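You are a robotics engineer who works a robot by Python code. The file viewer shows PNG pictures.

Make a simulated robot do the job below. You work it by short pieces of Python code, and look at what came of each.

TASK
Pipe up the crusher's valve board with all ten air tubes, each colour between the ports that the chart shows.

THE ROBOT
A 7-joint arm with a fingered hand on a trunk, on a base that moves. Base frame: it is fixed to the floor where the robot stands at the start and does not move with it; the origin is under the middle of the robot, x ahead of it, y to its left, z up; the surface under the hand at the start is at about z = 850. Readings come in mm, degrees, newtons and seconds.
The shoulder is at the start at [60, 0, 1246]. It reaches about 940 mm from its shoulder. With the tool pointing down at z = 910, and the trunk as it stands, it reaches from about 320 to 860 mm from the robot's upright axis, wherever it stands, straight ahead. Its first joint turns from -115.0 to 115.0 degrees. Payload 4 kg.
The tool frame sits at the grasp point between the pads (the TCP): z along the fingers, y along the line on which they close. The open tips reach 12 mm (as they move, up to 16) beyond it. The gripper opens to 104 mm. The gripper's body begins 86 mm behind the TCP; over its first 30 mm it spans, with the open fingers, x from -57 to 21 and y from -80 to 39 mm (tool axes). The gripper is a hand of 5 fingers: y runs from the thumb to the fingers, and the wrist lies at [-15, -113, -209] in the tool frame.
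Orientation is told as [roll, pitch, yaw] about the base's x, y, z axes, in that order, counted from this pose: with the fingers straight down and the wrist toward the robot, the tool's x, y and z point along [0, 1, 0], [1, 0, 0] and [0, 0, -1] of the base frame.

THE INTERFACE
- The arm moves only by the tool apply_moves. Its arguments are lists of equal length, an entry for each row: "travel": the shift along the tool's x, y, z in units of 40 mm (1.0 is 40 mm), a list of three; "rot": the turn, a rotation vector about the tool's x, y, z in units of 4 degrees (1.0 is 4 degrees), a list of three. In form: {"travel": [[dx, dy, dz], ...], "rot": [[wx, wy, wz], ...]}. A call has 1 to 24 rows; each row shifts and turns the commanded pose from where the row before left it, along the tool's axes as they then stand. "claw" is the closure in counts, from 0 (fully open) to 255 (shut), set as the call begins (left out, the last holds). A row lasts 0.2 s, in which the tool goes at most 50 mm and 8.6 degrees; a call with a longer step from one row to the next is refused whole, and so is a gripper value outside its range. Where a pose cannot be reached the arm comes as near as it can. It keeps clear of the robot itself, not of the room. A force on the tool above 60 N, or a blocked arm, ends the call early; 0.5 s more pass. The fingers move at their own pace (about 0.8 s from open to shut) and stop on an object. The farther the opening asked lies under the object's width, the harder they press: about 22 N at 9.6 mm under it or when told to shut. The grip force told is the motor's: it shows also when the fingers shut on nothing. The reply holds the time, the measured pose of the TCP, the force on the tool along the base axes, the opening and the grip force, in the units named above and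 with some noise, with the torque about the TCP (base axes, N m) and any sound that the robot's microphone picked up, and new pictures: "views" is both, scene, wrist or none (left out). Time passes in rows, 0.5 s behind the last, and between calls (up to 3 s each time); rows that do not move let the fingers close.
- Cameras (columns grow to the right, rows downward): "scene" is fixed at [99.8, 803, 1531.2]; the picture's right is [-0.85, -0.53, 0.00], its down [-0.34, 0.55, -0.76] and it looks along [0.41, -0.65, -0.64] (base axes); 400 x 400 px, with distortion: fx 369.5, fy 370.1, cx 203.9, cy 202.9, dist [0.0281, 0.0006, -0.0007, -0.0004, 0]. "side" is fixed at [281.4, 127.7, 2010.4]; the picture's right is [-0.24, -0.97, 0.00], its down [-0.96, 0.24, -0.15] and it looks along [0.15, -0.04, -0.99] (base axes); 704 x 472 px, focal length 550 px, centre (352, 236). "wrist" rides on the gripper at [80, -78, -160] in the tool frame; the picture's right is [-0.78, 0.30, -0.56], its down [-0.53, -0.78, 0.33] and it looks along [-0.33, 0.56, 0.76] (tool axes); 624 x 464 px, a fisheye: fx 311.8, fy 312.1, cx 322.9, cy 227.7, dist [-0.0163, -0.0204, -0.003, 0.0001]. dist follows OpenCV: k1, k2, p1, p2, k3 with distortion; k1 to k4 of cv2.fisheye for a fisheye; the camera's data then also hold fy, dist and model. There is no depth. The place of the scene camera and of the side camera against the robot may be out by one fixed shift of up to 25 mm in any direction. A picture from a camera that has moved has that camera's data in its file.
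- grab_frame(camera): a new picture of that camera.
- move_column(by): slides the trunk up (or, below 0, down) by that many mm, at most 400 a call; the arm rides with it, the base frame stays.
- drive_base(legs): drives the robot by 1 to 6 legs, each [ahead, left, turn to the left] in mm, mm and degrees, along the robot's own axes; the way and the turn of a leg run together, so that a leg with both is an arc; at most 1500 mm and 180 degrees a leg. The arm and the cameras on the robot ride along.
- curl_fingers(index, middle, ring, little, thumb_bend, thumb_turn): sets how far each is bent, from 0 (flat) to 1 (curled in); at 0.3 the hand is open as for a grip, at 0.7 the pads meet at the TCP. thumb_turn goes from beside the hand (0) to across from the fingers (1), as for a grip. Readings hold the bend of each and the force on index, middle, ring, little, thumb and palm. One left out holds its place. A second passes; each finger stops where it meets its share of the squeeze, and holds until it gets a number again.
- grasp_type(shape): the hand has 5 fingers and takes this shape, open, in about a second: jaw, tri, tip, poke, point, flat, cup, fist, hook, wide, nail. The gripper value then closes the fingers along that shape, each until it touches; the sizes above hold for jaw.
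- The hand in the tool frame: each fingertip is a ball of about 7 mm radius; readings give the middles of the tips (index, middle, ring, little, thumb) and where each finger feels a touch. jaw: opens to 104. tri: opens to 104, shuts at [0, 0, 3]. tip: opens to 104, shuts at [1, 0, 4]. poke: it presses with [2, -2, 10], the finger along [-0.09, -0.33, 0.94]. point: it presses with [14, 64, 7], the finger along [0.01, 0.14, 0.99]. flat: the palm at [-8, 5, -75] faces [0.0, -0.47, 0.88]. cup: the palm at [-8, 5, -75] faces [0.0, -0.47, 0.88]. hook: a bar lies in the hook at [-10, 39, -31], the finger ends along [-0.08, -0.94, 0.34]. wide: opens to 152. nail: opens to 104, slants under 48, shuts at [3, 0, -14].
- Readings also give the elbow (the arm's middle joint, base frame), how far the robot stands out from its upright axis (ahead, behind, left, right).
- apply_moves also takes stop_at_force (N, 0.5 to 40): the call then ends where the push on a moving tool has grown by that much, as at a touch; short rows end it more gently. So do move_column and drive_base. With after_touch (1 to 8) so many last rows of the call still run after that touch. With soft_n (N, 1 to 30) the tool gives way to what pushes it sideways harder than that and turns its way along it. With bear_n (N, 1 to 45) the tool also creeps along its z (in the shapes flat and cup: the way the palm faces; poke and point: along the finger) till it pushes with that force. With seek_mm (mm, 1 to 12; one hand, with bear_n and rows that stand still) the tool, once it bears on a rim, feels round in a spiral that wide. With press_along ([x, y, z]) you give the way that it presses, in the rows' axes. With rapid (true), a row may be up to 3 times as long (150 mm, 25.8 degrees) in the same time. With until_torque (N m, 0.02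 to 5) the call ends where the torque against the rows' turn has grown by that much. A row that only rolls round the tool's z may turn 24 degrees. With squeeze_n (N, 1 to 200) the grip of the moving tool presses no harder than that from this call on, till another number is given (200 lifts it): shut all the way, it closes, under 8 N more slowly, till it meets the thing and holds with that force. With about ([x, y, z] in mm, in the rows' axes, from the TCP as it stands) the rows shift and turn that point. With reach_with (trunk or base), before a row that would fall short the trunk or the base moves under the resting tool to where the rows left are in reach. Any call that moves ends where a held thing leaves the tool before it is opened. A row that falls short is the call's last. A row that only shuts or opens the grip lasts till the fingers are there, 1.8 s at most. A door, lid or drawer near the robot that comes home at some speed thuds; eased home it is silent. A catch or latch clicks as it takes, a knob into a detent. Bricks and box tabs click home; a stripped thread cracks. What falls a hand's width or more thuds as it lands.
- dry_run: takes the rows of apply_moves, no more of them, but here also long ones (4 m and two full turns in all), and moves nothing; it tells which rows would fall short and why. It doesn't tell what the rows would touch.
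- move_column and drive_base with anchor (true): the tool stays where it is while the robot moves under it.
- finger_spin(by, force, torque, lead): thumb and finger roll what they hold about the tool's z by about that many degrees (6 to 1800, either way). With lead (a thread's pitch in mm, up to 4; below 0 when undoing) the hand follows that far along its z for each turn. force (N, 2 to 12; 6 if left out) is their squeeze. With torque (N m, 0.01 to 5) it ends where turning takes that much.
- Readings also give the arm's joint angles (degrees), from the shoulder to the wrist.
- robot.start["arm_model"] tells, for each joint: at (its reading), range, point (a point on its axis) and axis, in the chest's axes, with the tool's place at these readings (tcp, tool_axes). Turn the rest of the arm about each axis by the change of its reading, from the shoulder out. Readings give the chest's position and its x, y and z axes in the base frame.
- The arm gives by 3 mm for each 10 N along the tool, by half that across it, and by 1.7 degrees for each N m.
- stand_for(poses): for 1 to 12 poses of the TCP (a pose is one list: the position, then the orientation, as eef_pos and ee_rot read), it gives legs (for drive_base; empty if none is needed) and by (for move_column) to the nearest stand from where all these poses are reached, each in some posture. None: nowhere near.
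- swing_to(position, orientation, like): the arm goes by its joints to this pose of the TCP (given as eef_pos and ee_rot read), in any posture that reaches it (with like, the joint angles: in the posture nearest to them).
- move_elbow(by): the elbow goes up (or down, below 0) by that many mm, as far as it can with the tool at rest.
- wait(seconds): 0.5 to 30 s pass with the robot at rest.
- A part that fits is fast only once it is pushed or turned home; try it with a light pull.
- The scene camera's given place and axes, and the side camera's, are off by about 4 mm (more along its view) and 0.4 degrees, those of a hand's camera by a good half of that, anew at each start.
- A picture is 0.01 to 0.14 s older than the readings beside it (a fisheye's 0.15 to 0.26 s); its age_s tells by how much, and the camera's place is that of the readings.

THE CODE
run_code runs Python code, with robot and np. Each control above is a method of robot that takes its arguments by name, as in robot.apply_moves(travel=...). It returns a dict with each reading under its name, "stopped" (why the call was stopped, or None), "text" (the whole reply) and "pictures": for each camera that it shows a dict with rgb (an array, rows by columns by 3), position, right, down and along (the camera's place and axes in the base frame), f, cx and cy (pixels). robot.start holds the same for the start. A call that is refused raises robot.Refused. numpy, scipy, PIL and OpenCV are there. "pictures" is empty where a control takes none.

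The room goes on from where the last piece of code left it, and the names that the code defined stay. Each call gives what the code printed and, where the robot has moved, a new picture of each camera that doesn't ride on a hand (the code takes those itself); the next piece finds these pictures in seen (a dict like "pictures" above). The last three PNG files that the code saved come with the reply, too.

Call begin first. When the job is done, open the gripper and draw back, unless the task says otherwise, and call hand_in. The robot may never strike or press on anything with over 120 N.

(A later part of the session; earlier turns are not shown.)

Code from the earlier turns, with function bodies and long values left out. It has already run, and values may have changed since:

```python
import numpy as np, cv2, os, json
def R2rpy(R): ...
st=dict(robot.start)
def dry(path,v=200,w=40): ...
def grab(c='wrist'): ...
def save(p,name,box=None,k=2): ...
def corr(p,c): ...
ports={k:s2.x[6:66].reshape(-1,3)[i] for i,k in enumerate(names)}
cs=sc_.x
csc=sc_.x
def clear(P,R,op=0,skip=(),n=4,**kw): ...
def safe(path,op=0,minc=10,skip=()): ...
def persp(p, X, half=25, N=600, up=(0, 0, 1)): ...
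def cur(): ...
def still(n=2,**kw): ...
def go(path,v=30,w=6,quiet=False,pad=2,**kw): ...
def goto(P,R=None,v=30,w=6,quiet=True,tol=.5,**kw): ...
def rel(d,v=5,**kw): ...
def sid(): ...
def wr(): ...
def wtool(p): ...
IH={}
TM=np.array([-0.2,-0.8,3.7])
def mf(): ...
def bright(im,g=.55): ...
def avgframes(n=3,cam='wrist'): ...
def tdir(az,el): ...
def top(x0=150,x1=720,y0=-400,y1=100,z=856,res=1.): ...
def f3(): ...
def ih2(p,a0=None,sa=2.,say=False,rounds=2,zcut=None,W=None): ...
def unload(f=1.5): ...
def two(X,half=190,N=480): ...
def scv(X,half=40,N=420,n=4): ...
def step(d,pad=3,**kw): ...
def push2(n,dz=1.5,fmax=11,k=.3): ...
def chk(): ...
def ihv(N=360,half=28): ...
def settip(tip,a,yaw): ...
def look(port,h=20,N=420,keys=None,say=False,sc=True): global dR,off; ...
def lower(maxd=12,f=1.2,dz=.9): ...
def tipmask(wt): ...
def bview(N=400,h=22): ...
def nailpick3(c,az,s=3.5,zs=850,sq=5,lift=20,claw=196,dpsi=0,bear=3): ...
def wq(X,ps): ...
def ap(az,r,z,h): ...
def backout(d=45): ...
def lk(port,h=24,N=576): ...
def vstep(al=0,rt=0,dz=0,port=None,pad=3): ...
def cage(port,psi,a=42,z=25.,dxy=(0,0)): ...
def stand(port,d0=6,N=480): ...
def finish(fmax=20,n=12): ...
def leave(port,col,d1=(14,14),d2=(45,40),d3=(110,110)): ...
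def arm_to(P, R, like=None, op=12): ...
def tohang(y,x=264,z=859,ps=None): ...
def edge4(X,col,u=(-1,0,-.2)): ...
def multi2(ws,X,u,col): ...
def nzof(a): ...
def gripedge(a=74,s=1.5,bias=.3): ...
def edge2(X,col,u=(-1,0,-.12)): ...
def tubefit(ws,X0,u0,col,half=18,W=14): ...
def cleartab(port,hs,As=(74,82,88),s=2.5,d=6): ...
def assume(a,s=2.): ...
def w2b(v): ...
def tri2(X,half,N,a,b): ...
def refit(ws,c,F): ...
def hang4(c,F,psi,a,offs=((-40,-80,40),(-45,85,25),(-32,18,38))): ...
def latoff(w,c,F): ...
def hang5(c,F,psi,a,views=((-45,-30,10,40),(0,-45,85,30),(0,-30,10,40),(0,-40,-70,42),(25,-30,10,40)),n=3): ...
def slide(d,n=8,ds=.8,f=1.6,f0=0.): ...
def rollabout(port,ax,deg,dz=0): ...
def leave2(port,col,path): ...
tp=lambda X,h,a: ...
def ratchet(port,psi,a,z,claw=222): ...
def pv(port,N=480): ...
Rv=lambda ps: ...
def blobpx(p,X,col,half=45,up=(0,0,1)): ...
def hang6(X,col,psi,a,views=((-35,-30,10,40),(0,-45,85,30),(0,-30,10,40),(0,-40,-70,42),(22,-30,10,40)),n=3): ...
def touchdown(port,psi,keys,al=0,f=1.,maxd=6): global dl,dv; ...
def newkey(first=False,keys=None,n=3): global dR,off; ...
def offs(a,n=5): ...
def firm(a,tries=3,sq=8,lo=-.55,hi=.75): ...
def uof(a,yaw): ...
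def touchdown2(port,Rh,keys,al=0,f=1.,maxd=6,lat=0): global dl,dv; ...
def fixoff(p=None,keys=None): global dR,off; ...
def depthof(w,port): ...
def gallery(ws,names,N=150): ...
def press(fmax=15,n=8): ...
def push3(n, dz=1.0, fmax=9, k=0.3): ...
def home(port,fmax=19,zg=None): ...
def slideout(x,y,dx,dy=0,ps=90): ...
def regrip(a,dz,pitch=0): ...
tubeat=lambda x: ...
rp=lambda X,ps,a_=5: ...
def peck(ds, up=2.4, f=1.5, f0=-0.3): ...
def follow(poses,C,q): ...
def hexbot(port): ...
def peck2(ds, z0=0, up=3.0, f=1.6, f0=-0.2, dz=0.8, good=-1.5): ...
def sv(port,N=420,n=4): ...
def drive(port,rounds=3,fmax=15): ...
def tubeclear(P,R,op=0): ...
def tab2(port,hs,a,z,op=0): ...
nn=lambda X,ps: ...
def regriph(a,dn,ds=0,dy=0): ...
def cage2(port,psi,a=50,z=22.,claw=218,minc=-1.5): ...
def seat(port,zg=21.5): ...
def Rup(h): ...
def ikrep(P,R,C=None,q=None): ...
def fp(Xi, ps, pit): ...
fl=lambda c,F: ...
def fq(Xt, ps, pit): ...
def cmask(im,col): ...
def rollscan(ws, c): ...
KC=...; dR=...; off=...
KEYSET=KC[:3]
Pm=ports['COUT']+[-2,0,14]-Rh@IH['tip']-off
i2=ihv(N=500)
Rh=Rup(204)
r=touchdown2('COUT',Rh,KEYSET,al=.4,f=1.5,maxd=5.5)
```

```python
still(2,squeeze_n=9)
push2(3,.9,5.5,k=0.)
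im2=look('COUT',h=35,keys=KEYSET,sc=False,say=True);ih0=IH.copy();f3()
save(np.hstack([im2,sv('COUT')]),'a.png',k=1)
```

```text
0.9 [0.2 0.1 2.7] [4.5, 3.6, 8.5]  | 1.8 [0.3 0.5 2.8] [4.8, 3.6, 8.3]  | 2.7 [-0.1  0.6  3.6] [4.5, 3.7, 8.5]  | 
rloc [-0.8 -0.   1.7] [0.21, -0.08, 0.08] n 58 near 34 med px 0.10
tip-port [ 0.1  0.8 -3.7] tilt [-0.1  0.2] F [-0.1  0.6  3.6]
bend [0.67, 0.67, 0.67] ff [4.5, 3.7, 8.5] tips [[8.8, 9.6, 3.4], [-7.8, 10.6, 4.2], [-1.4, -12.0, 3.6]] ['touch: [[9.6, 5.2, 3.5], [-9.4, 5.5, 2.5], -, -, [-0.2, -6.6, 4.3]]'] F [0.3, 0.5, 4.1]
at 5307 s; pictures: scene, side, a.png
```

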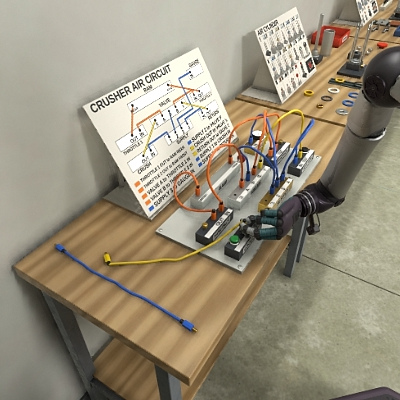

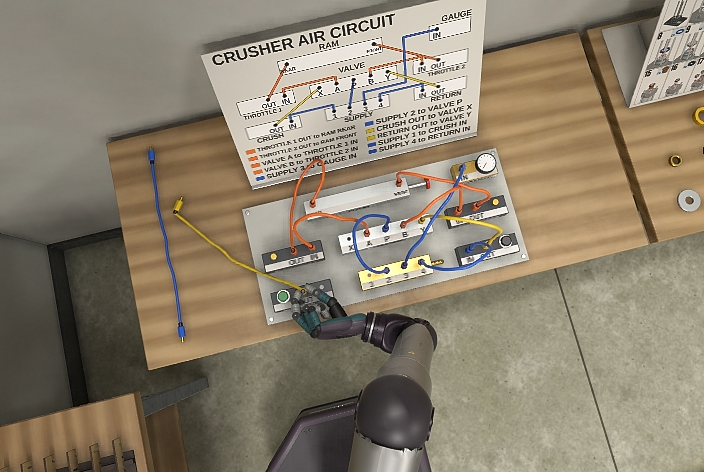

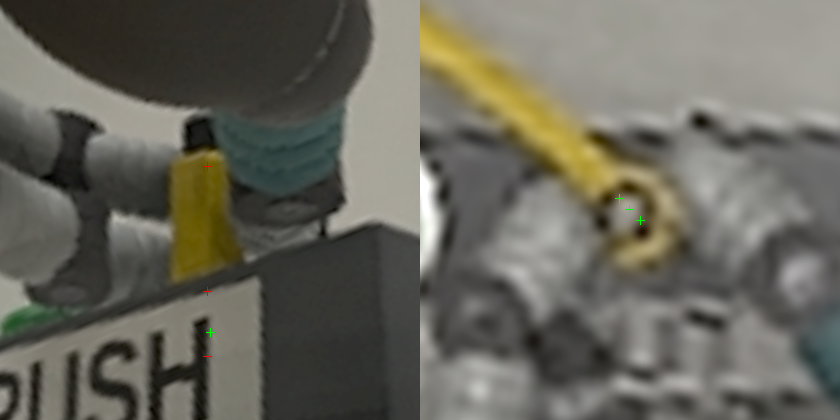

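```python
ok=push2(5,1.,8.5,k=0.)
im2=look('COUT',h=35,keys=KEYSET,sc=False,say=True);f3()
save(np.hstack([im2,sv('COUT')]),'a.png',k=1);print(clear(cur()[0]+off,dR@cur()[1],n=3,skip=('COUT',)))
for a_ in (46,55): tab2('COUT',range(170,230,10),a_,22,op=5);tab2('COUT',range(170,230,10),a_,14,op=0)
```

```text
1.0 [-0.4  0.6  4.4] [5.0, 3.7, 8.2]  | 2.0 [-0.4  1.   5.2] [5.3, 3.6, 8.3]  | 3.0 [-0.2  0.7  5.1] [5.7, 3.7, 9.1]  | 4.0 [-0.4  1.3  6.8] [6.1, 3.8, 9.1]  | 5.0 [0.1 0.8 7.2] [5.5, 4.1, 9.2]  | 
rloc [-0.1  0.3  2.7] [0.34, -0.14, 0.12] n 45 near 24 med px 0.12
tip-port [ 0.8  1.3 -7.7] tilt [-0.   0.3] F [0.1 0.8 7.2]
bend [0.68, 0.67, 0.67] ff [5.5, 4.1, 9.2] tips [[8.2, 8.7, 3.9], [-9.1, 9.8, 3.8], [-2.1, -12.1, 3.1]] ['touch: [[8.6, 5.1, 3.7], [-9.2, 4.7, 2.5], -, -, [-1.9, -6.5, 3.6]]'] F [-0.4, 1.3, 8.0]
[(2.6, 'index', 'crush'), (2.9, 'index', 'btn1'), (7.3, 'thumb', 'crush')]
COUT 46 22 170: 2 ind/btn1, 98 wri | 180: 3 ind/btn1, 80 wri | 190: 4 ind/btn1, 62 wri | 200: 6 ind/btn1, 42 wri | 210: 9 ind/btn1, 23 wri | 220: 10 ind/crush, 3 wri
COUT 46 14 170: -3 ind/btn1, 98 wri | 180: -2 ind/btn1, 80 wri | 190: 1 ind/btn1, 61 wri | 200: 2 ind/crush, 41 wri | 210: 2 ind/crush, 21 wri | 220: 2 ind/crush, -0 wri
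COUT 55 22 170: 1 ind/btn1, 112 wri | 180: 2 ind/btn1, 93 wri | 190: 3 ind/btn1, 73 wri | 200: 5 ind/btn1, 52 wri | 210: 8 ind/btn1, 30 wri | 220: 9 ind/crush, 6 wri
COUT 55 14 170: -5 ind/btn1, 112 wri | 180: -4 ind/btn1, 93 wri | 190: 0 ind/btn1, 73 wri | 200: 1 ind/crush, 52 wri | 210: 1 ind/crush, 28 wri | 220: 1 ind/crush, 4 wri
at 5312 s; pictures: scene, side, a.png
```

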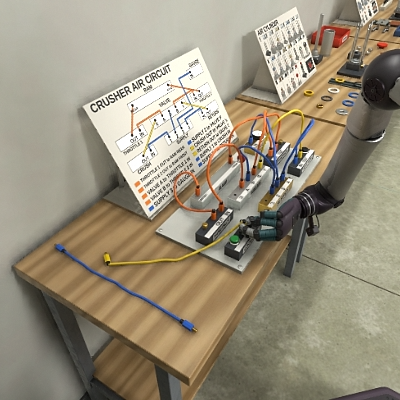

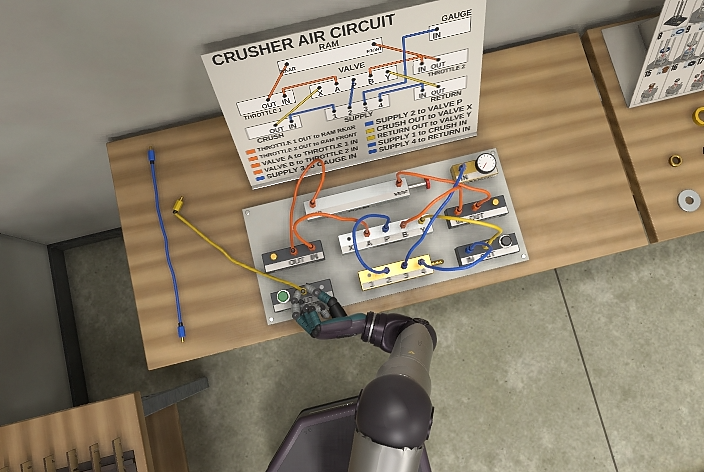

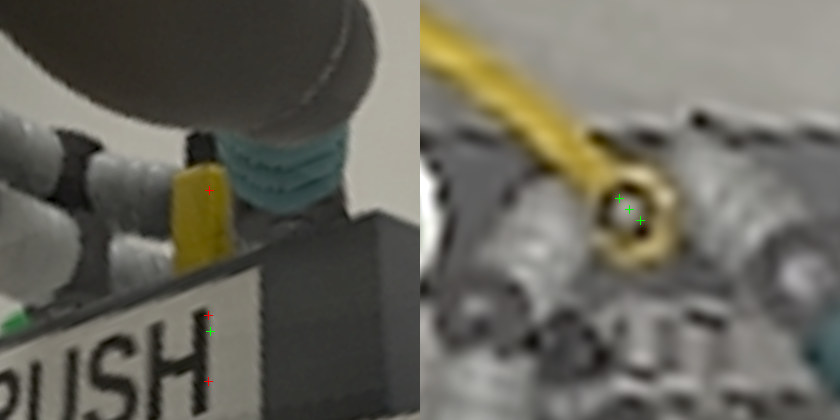

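```python
unload();off=off*[1,1,0]+[0,0,.5]
im=cage2('COUT',117,50,23)
if im is not None: save(np.hstack([im,sv('COUT',480)]),'a.png',k=1);chk()
```

```text
unloaded [0.6 0.5 0.1]
rloc [-1.1  0.2  1.3] [0.34, -0.02, -0.01] n 131 near 101 med px 0.12
COUT depth 6.7 lean [-3.  -0.7] e 0.28 grip z 23.0 axis-grip [ 0.4 -0.3  0. ]
ff [0.0, 0.0, 0.0] tips [[8.6, 14.5, 4.0], [-8.5, 14.6, 4.0], [-0.6, -15.9, 3.0]] F [-0.2  0.3  0.1] q [13.0, 70.0, -20.0, 85.0, -96.0, -79.0, -37.0]
at 5318 s; pictures: scene, side, a.png
```

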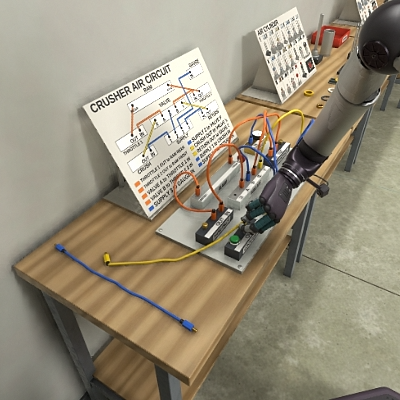

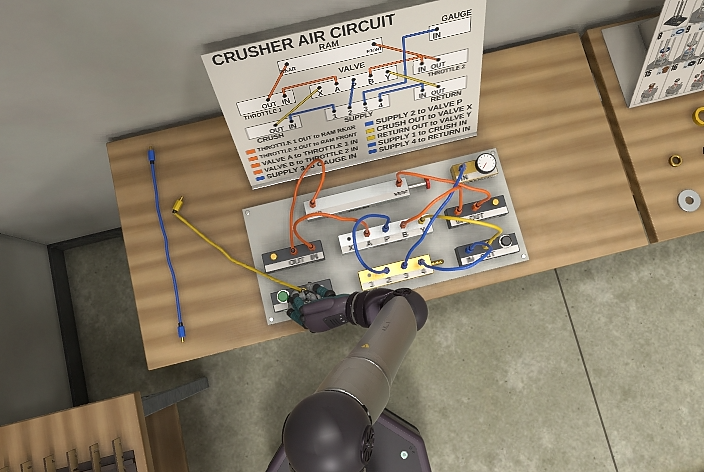

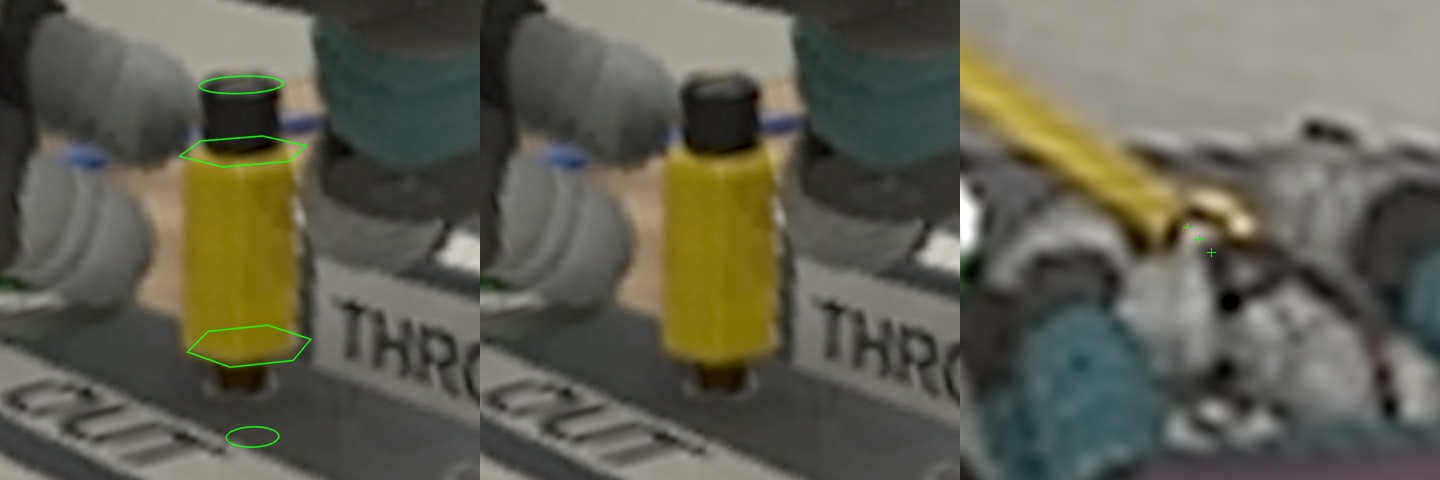

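```python
def seat2(port,zg=22.,fmax=15.5,sh=(0,0)):
    X=ports[port];g=cur()[0]+off+dR@cur()[1]@TM-X;n=cur()[1][:2,2];n=n/np.linalg.norm(n)
    step(np.r_[-n*.2-g[:2]+sh,zg-g[2]],pad=2)
    still(7,claw=255,squeeze_n=3);f3()
    if max(st['finger forces'][0],st['finger forces'][1])<.8: print('no grip');return None
    still(3,squeeze_n=10);still(2,squeeze_n=16);f3();im=stand(port,d0=6);L=np.degrees(-IH['sF'][:2,2])
    if np.hypot(*L)>6 or min(st['finger forces'][0],st['finger forces'][1])<2: save(im,'a.png',k=1);print('check');return None
    ok=push2(12,1.3,fmax,k=0.)
    if ok: push2(2,1.2,15,k=0.)
    save(np.hstack([im[:,:480],stand(port,d0=10 if ok else 8)]),'a.png',k=1);return ok
print(seat2('COUT',22.))
```

```text
bend [0.67, 0.68, 0.66] ff [2.3, 1.6, 3.7] tips [[7.2, 9.9, 4.4], [-8.4, 7.9, 4.7], [0.0, -13.1, 3.1]] ['touch: [[5.5, 4.9, 6.8], [-5.6, 2.4, 5.5], -, -, [-0.7, -8.5, 4.0]]'] F [0.0, 0.6, 0.1]
bend [0.69, 0.69, 0.67] ff [5.5, 4.2, 11.1] tips [[9.0, 9.2, 3.6], [-8.4, 8.1, 5.0], [-0.8, -12.7, 2.3]] ['touch: [[6.0, 5.5, 5.7], [-5.5, 3.6, 4.5], -, -, [-0.9, -8.1, 3.2]]'] F [-1.4, 0.0, 0.4]
rloc [-0.8  0.8  1.1] [0.35, -0.02, 0.04] n 127 near 100 med px 0.13
COUT depth 6.7 lean [ 0.4 -1. ] e 0.31 grip z 22.3 axis-grip [ 1.1 -0.9  0. ]
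1.3 [-0.5  0.1  1.1] [5.7, 4.7, 11.1]  | 2.6 [-1.2  0.7  4.1] [8.1, 8.5, 15.4]  | 3.9 [-1.6  0.8  8.3] [8.2, 10.0, 17.0]  | 5.2 [-1.7  0.7 10.2] [8.6, 10.2, 17.8]  | 6.5 [-2.5  0.3 11.3] [9.1, 10.2, 17.8]  | 7.8 [-3.   0.4 11.3] [9.3, 10.4, 17.6]  | 9.1 [-2.5  1.2 10.2] [8.8, 10.7, 17.3]  | >> ['heard: snap']
10.4 [-2.9  0.7  9.6] [9.2, 10.5, 17.5] ['heard: snap'] | 
1.2 [-1.6  1.3 12.6] [8.6, 11.4, 17.7]  | 2.4 [-2.9  1.2 13.7] [9.2, 11.6, 18.1]  | 
rloc [-1.3  0.9  7. ] [0.61, -0.26, 0.05] n 100 near 78 med px 0.14
COUT depth 11.8 lean [-2.8 -1.9] e 0.31 grip z 15.4 axis-grip [ 0.8 -1.5  0. ]
True
at 5331 s; pictures: scene, side, a.png
```

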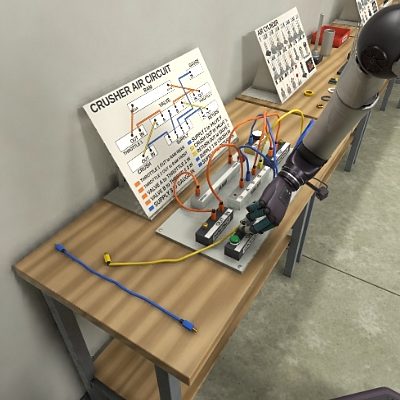

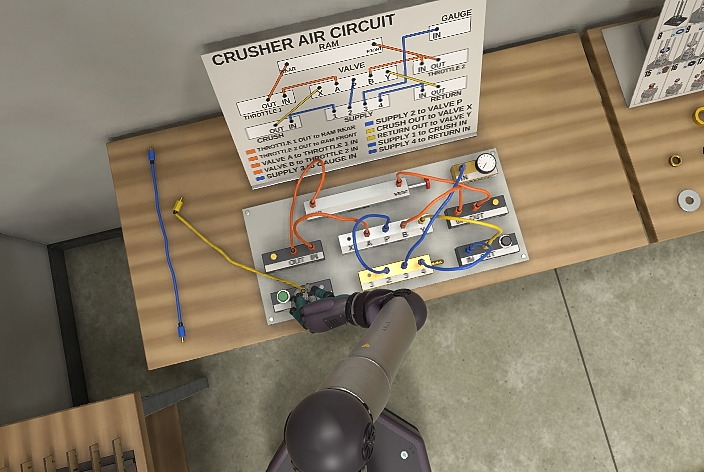

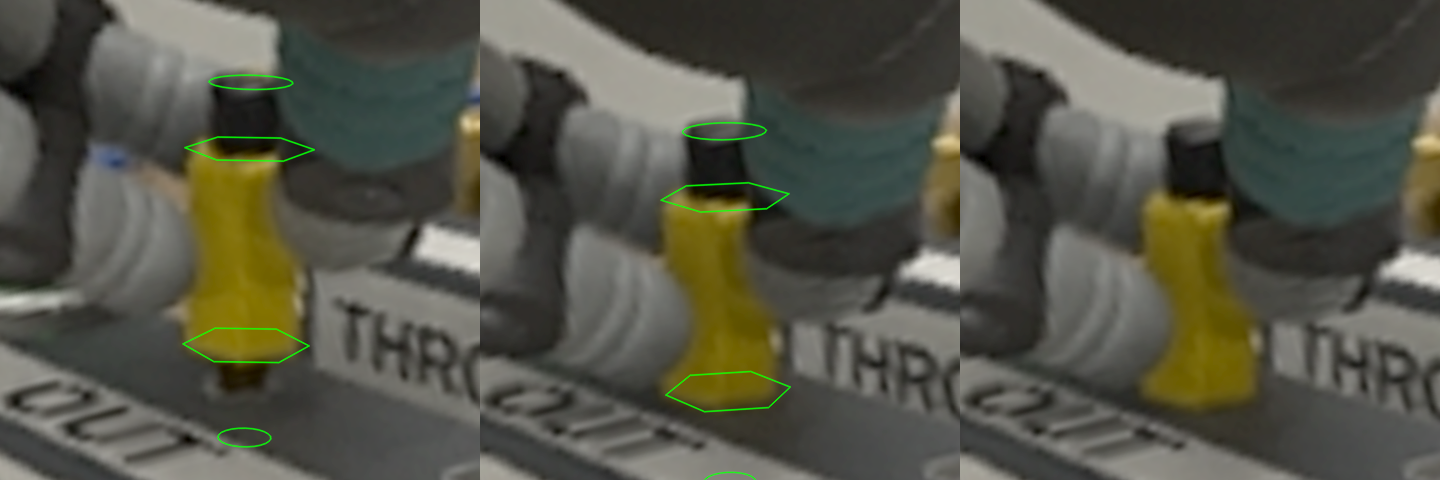

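```python
off=off*[1,1,0]+[0,0,1.]
leave('COUT','y',d1=(14,14),d2=(45,40),d3=(90,100));chk()
w=fixoff();save(bright(persp(w,ports['COUT']+[0,0,16],50,500)['rgb'],.75),'b.png',k=1);save(top(250,680,130,560,z=860,res=.7),'a.png',k=1.2)
```

```text
pull [9.2, 4.0, 0.5, 0.3, -0.6, -0.9, -1.6, 0.4, 1.0, -0.7] []
ff [0.0, 0.0, 0.0] tips [[7.8, 18.3, 3.5], [-8.9, 18.5, 4.5], [-0.5, -17.8, 3.3]] F [-0.1 -0.1 -0.1] q [15.0, 53.0, -27.0, 101.0, -105.0, -87.0, -40.0]
rloc [ 1.7  2.5 -1.8] [0.16, 0.03, -0.01] n 171 near 121 med px 0.13
at 5353 s; pictures: scene, side, b.png, a.png
```

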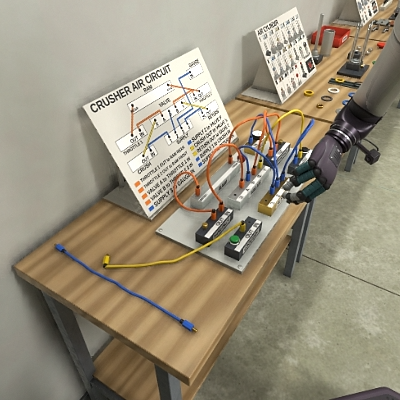

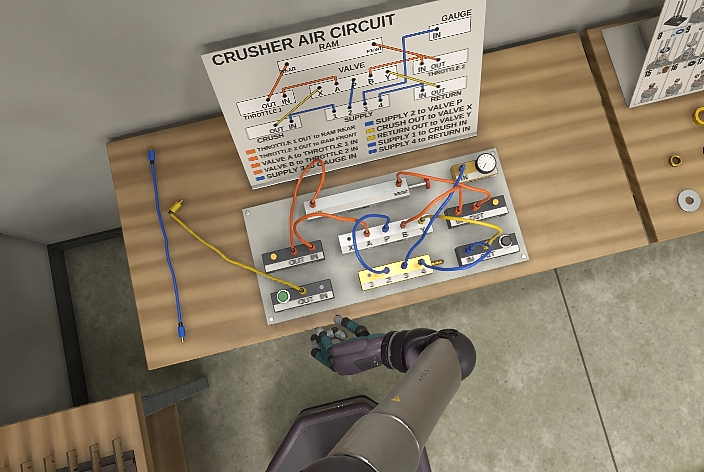

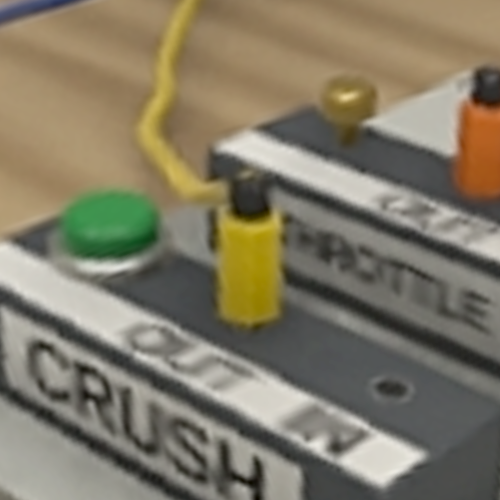

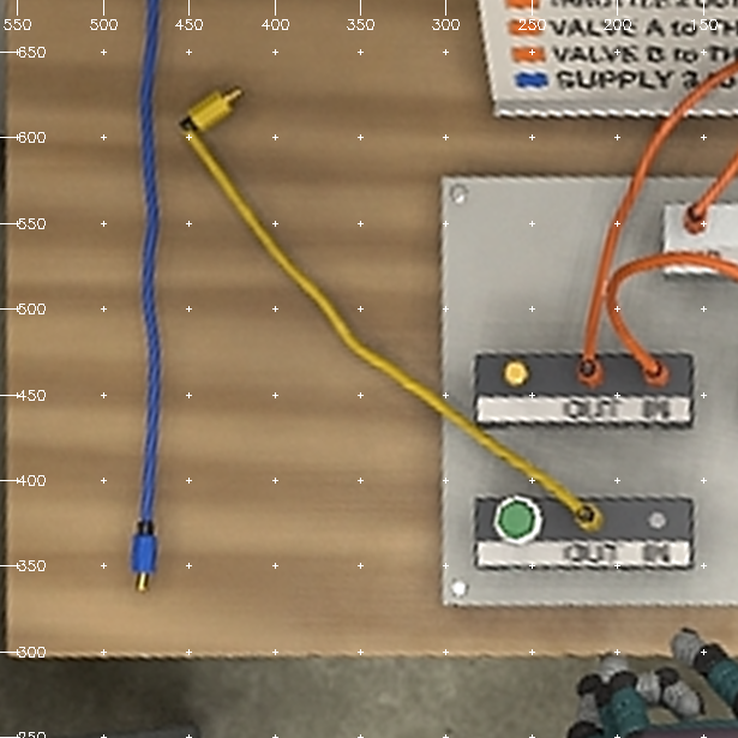

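```python
path=[rp([320,260,1040],120,30),rp([420,345,960],140,.01)]
poses=[rp([440,365,925],140,.01),rp([480,330,935],170,.01),rp([440,345,930],100,.01)]
print(dry(path+poses))
if safe(path+poses,op=12,minc=8):
    go(path,v=25,quiet=True);ws=[]
    for P,R in poses: goto(P,R,v=20);still(2);ws.append(wr())
    ws2=ws+[corr(avgframes(4,'scene'),csc),corr(avgframes(3,'side'),cs)]
    for X_ in ([440,298,880],[455,320,868],[468,338,860]):
        try: tubefit(ws2,X_,[.6,.8,-.3],'y',half=10)
        except Exception as e: print(X_,e)
    save(np.hstack([bright(persp(w,[455,320,868],70,400)['rgb'],.8) for w in ws]),'a.png',k=1)
chk()
```

```text
would fall short: row 4, 5 (row 4: joint 4 at its end (1 is at the shoulder); short by 47.0 mm and 26.0 degrees; another posture of the arm reaches the last pose; with reach_with the robot looks for a place from which the rows are in reach)
fingertips at the last pose, as now bent (base frame): [[428.0, 363.0, 929.0], [445.0, 366.0, 928.0], [465.0, 345.0, 988.0], [476.0, 346.0, 994.0], [443.0, 329.0, 929.0]]
NOT OK (55.4, 'thumb', 't1', [454.0, 340.0, 935.0]) would fall short: row 4, 5 (row 4: joint 4 at its end (1 is at the shoulder); short by 47.0 mm and 26.0 degrees; another posture of the arm reaches the last pose; with reach_with the robot looks for a place from which the rows are in reach)
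fingertips at the last pose, as now bent (base frame): [[428.0, 363.0, 929.0], [445.0, 366.0, 928.0], [465.0, 345.0, 988.0], [476.0, 346.0, 994.0], [443.0, 329.0, 929.0]]
ff [0.0, 0.0, 0.0] tips [[7.8, 18.3, 3.5], [-8.9, 18.5, 4.5], [-0.5, -17.8, 3.3]] F [-0.1 -0.1 -0.1] q [15.0, 53.0, -27.0, 101.0, -105.0, -87.0, -40.0]
at 5353 s; pictures: scene, side
```

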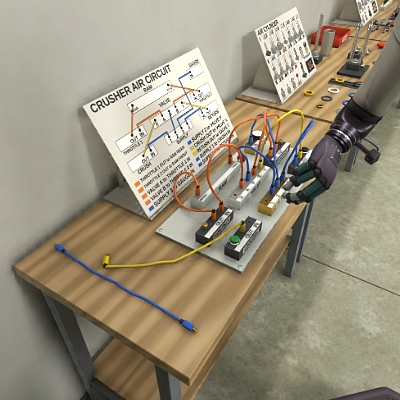

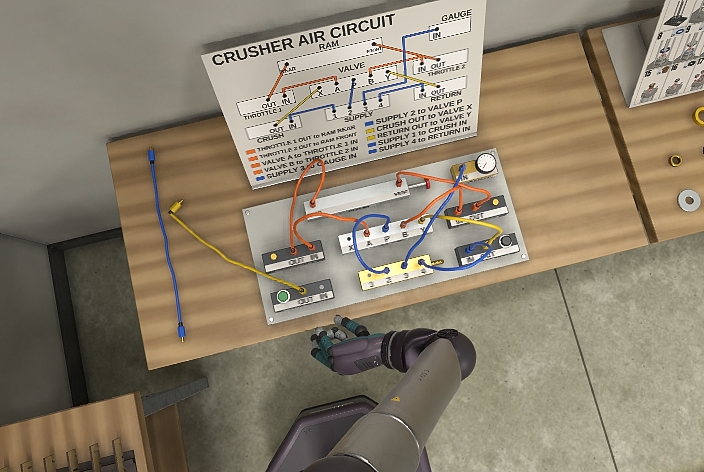

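```python
path=[rp([310,260,1040],90,25),rp([380,340,1010],30,5),rp([430,365,950],-20,.01)]
poses=[rp([440,370,925],-37,.01),rp([490,310,940],-37,.01),rp([440,345,930],10,.01)]
if safe(path+poses,op=12,minc=8):
    go(path,v=25,quiet=True);ws=[]
    for P,R in poses: goto(P,R,v=20);still(2);ws.append(wr())
    ws2=ws+[corr(avgframes(4,'scene'),csc)]
    for X_ in ([440,298,880],[455,320,868],[468,338,860]):
        try: tubefit(ws2,X_,[.6,.8,-.3],'y',half=10)
        except Exception as e: print(X_,e)
    save(np.hstack([bright(persp(w,[455,320,868],70,400)['rgb'],.8) for w in ws]),'a.png',k=1)
chk()
```

```text
tube [438.3 296.6 873. ] az 56.2 el -11.6 n 21 rms 2.70 dia 6.8
tube [454.6 317.8 861.3] az 60.5 el 16.1 n 19 rms 0.63 dia 6.8
tube [468. 338. 860.] az 56.1 el -11.4 n 27 rms 0.33 dia 7.0
ff [0.1, 0.1, 0.0] tips [[7.8, 18.3, 3.5], [-8.9, 18.5, 4.5], [-0.5, -17.8, 3.3]] F [ 0.2 -0.1 -0. ] q [-16.0, 57.0, -14.0, 92.0, -62.0, -12.0, 67.0]
at 5368 s; pictures: scene, side, a.png
```

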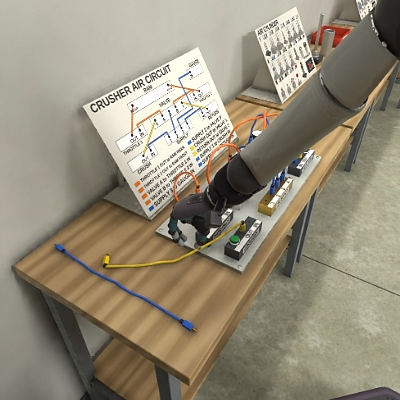

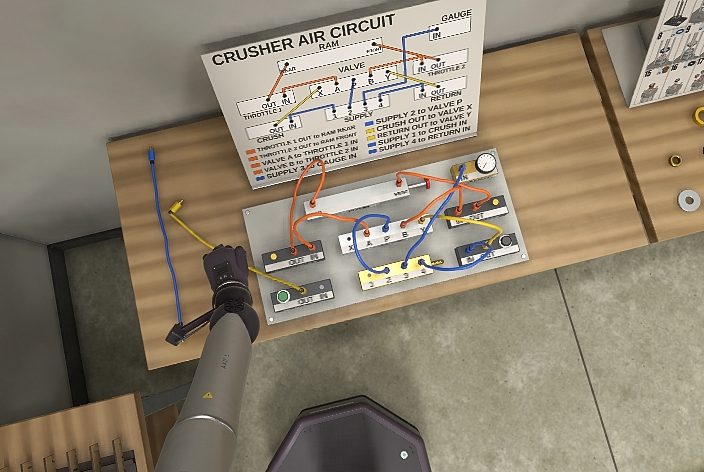

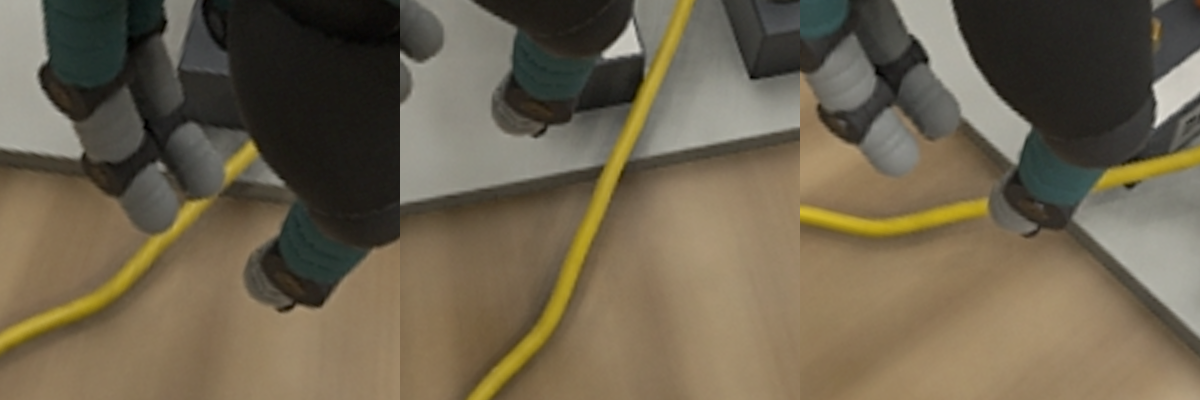

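```python
Xr=np.array([460.3,326.5,858.]);root=ports['COUT']
path=[rp(Xr+[0,0,35],-32,.01),rp(Xr+[0,0,4],-32,.01)];print(clear(*rp(Xr,-32,.01),op=7,n=5))
if safe(path,op=7,minc=1):
    go(path[:1],v=15,quiet=True,claw=214);goto(*path[1],v=6,tol=.4)
    lower(8,f=1.5,dz=.9);step([0,0,.8],pad=1);print(cur()[0]+cur()[1]@TM,mf())
    still(8,claw=252,squeeze_n=8);f3();ims=[bright(persp(wr(),Xr,45,400)['rgb'],.8)]
    rel([-3,-3,30],v=5,quiet=True);f3();ims.append(bright(persp(wr(),Xr+[-3,-3,30],45,400)['rgb'],.8))
    save(np.hstack(ims+[scv([460,330,880],150,400)['rgb']]),'a.png',k=1)
```

```text
[(0.0, 'mid', 'plate'), (0.7, 'index', 'table'), (0.7, 'mid', 'table'), (1.7, 'thumb', 'table'), (2.1, 'curl', 't1')]
lowered 1.8 [1.4, 2.7] [0.1 1.9 2.8]
[460.1 326.5 860.8] [-0.6  2.4  2.2]
bend [0.69, 0.69, 0.7] ff [0.1, 0.0, 0.0] tips [[9.1, 7.5, 5.2], [-8.9, 6.4, 4.6], [-0.2, -9.7, 3.5]] [] F [-0.4, -0.3, -0.2]
bend [0.69, 0.69, 0.7] ff [0.0, 0.0, 0.0] tips [[9.1, 7.5, 5.2], [-8.8, 5.9, 6.3], [-0.2, -9.7, 3.5]] [] F [1.0, 1.0, -0.3]
at 5379 s; pictures: scene, side, a.png
```

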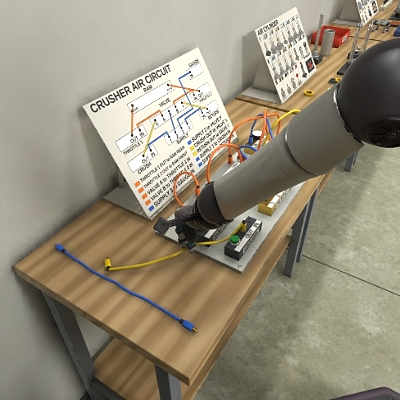

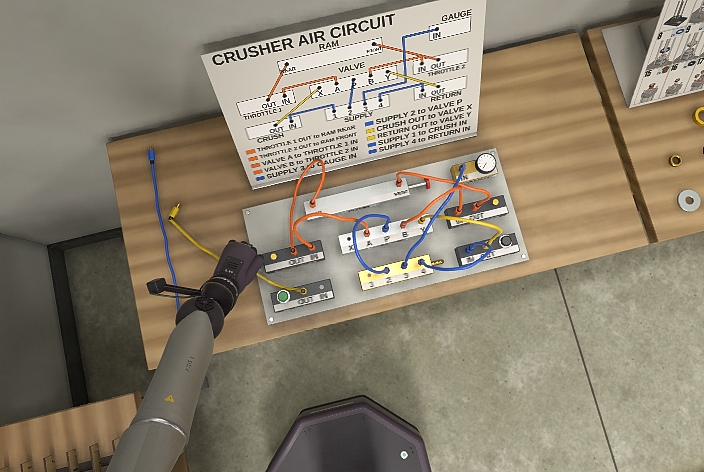

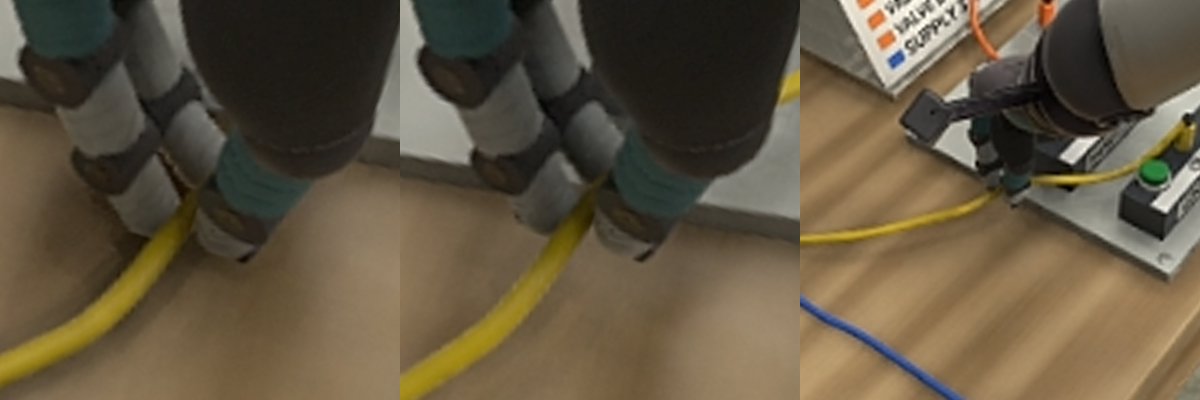

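```python
still(3,claw=254,squeeze_n=4);f3()
at=lambda az,r,z:np.r_[(root+tdir(az,0)*r)[:2],z]
pts=[(54,135,940),(58,115,990),(75,105,1005),(95,105,1005)]
print([round(float(np.linalg.norm(at(*p)-root-[0,0,30]))) for p in pts])
path=[rp(at(*p),p[0]-88,.01) for p in pts]
if safe(path,op=0,minc=10):
    go(path,v=7,w=3,quiet=True);still(3)
f3();save(two([380,360,920],170,560),'a.png',k=1);save(bright(grab()['rgb'],.8),'b.png',k=1)
```

```text
bend [0.67, 0.69, 0.7] ff [0.1, 0.0, 0.1] tips [[9.8, 7.3, 4.6], [-7.4, 7.0, 6.2], [1.2, -10.3, 3.3]] [] F [0.6, 0.8, -0.8]
[136, 133, 133, 133]
bend [0.67, 0.68, 0.7] ff [0.0, 0.1, 0.1] tips [[9.8, 7.3, 4.6], [-7.4, 7.0, 6.2], [0.9, -8.3, 4.9]] [] F [-0.2, 0.8, 0.4]
at 5389 s; pictures: scene, side, a.png, b.png
```

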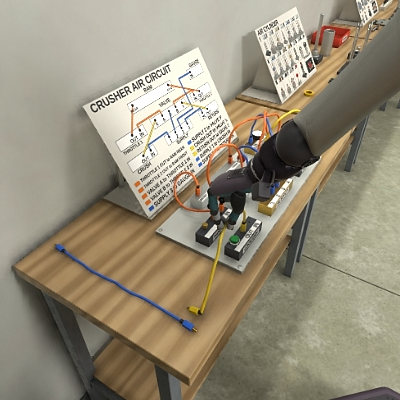

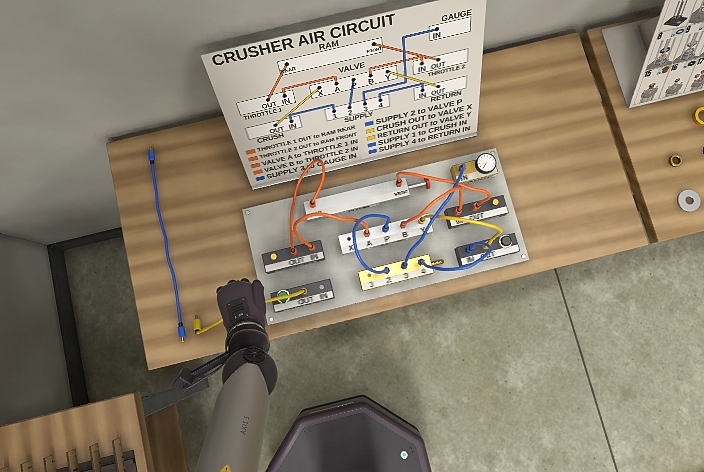

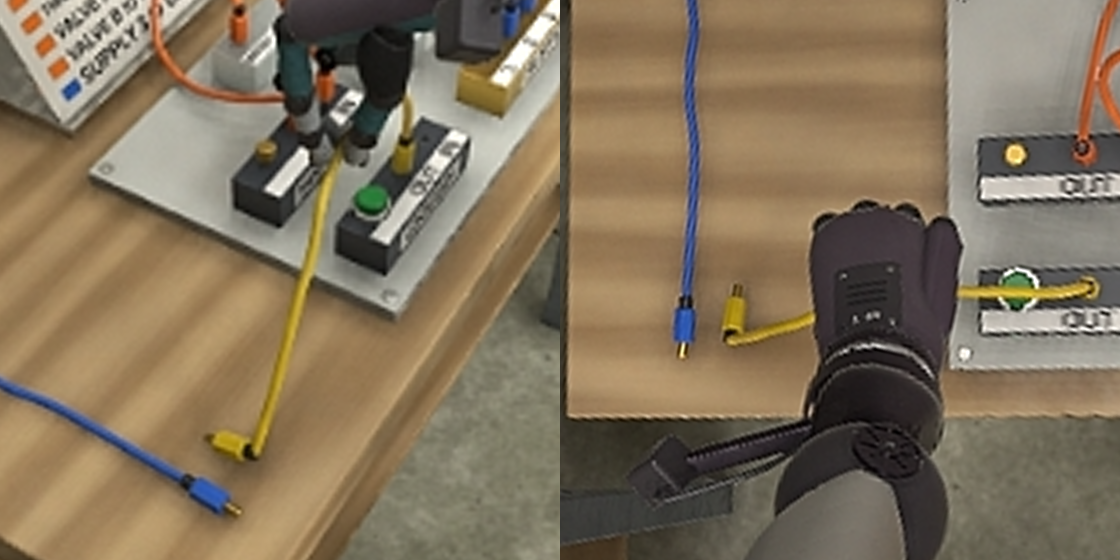

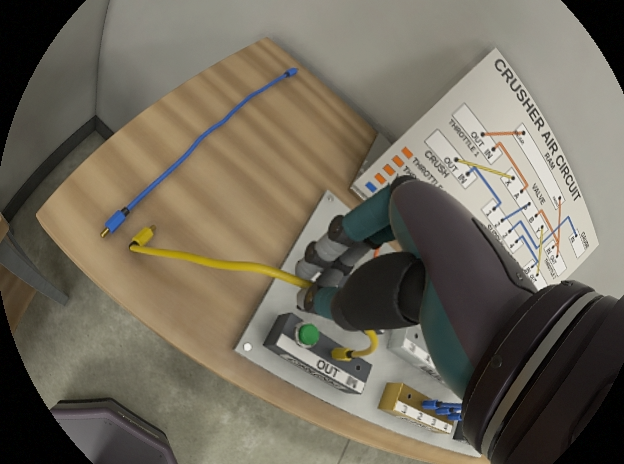

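```python
pts=[(112,108,1000),(122,118,975),(118,130,925),(112,136,885),(111,136,868)]
print([round(float(np.linalg.norm(at(*p)-root-[0,0,30]))) for p in pts])
path=[rp(at(*p),p[0]-88,.01) for p in pts]
if safe(path,op=0,minc=4):
    go(path,v=6,w=3,quiet=True);still(4)
f3();save(two([300,360,830],170,560),'a.png',k=1);save(bright(grab()['rgb'],.8),'b.png',k=1)
```

```text
[132, 129, 130, 141, 147]
bend [0.67, 0.68, 0.7] ff [0.0, 0.0, 0.0] tips [[9.8, 7.3, 4.6], [-7.4, 7.0, 6.2], [0.9, -8.3, 4.9]] [] F [-0.8, 0.7, -0.3]
at 5397 s; pictures: scene, side, a.png, b.png
```

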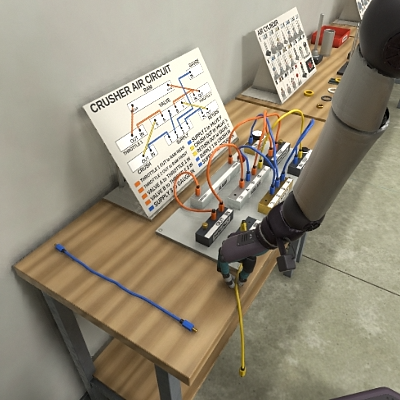

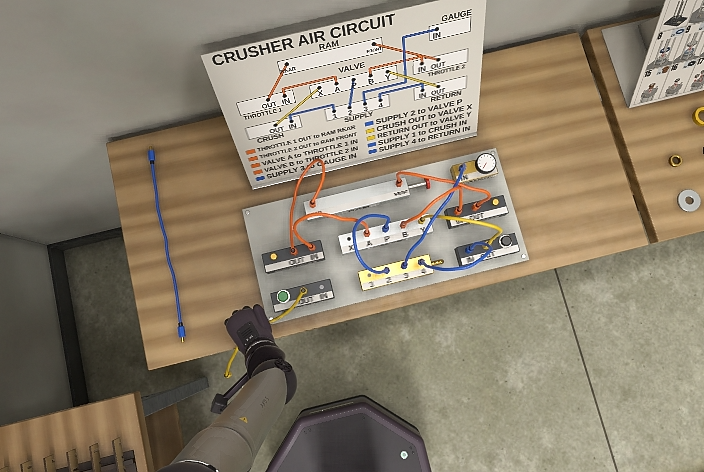

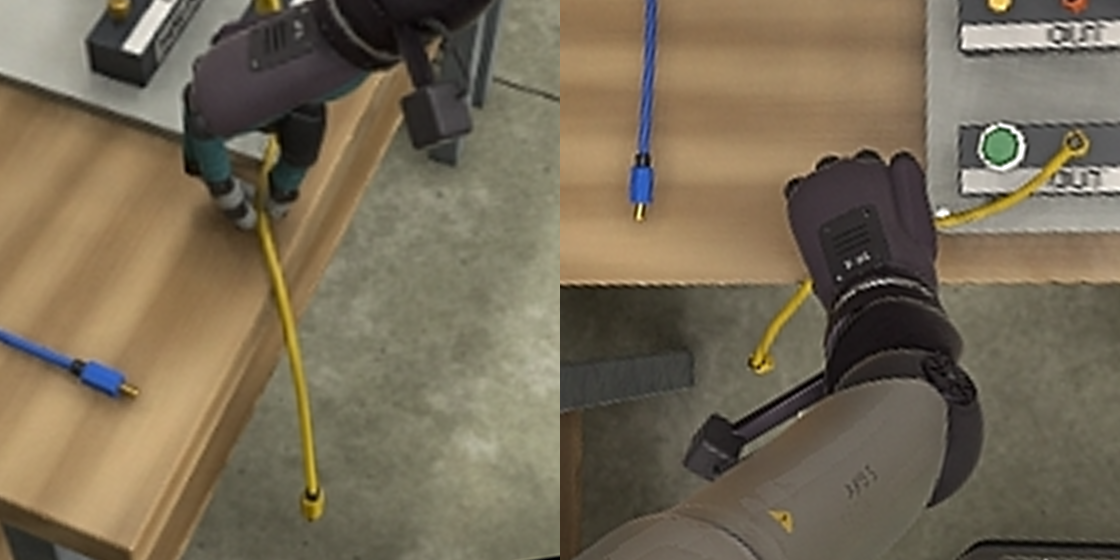

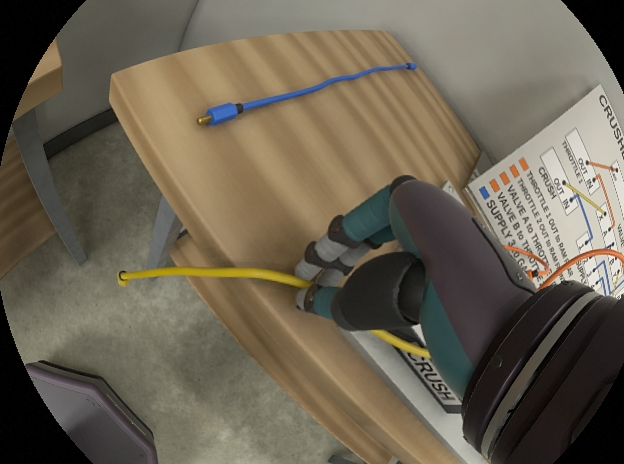

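```python
go([rp(at(111,136,862),23,.01)],v=3,quiet=True)
for c_ in (240,225,205): still(3,claw=c_,squeeze_n=12)
rel([0,0,60],v=8,quiet=True)
path=[rp([300,380,980],45,5),rp([290,390,1000],70,15)]
if safe(path,op=12,minc=20): go(path,v=25,quiet=True);still(8)
wa=wr();chk()
va=persp(wa,[245,420,720],90,450);vb=scv([245,420,720],90,450);vc=persp(sid(),[245,420,720],90,450,up=(1,0,0));save(np.hstack([bright(va['rgb'],.8),vb['rgb'],vc['rgb']]),'a.png',k=1)
```

```text
ff [0.0, 0.0, 0.0] tips [[9.3, 16.7, 4.1], [-8.8, 16.4, 4.3], [-0.4, -17.6, 2.5]] F [ 0.  -0.   0.1] q [-15.0, 37.0, -11.0, 118.0, -80.0, -33.0, 20.0]
at 5409 s; pictures: scene, side, a.png
```

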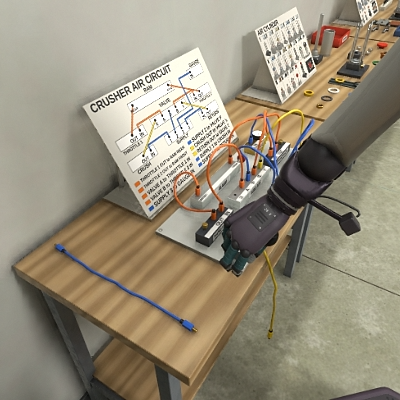

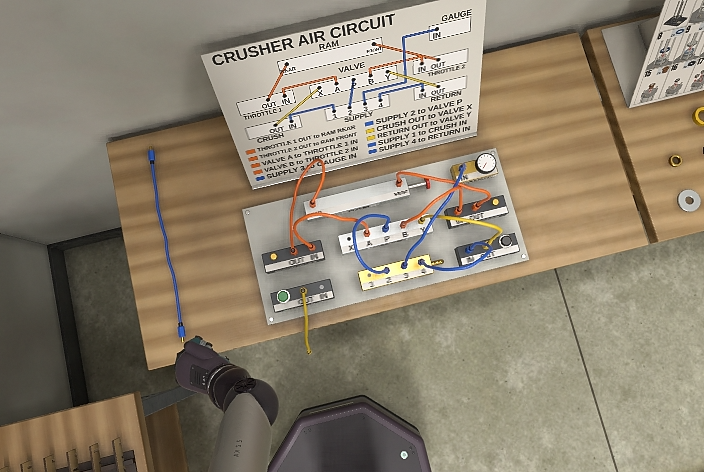

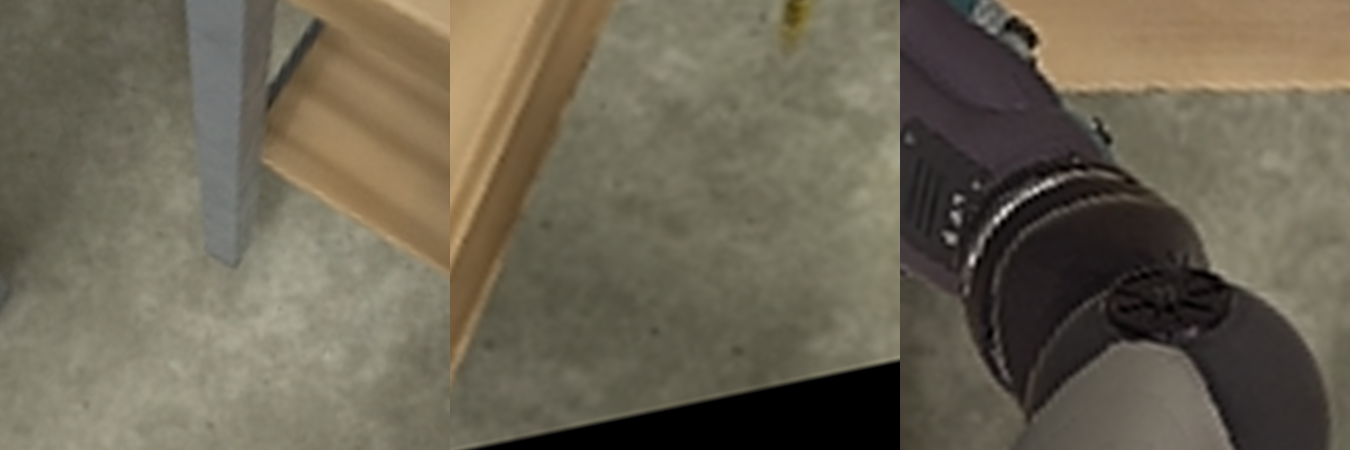

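```python
still(10);sc_=corr(avgframes(4,'scene'),csc);sd_=corr(avgframes(3,'side'),cs);wa=wr()
G=np.array([250,240,660.])
va=persp(wa,G,110,450);vb=persp(sc_,G,110,450);vc=persp(sd_,G,110,450,up=(1,0,0));save(np.hstack([bright(va['rgb'],.8),vb['rgb'],vc['rgb']]),'a.png',k=1)
```

```text
at 5412 s; pictures: scene, side, a.png
```

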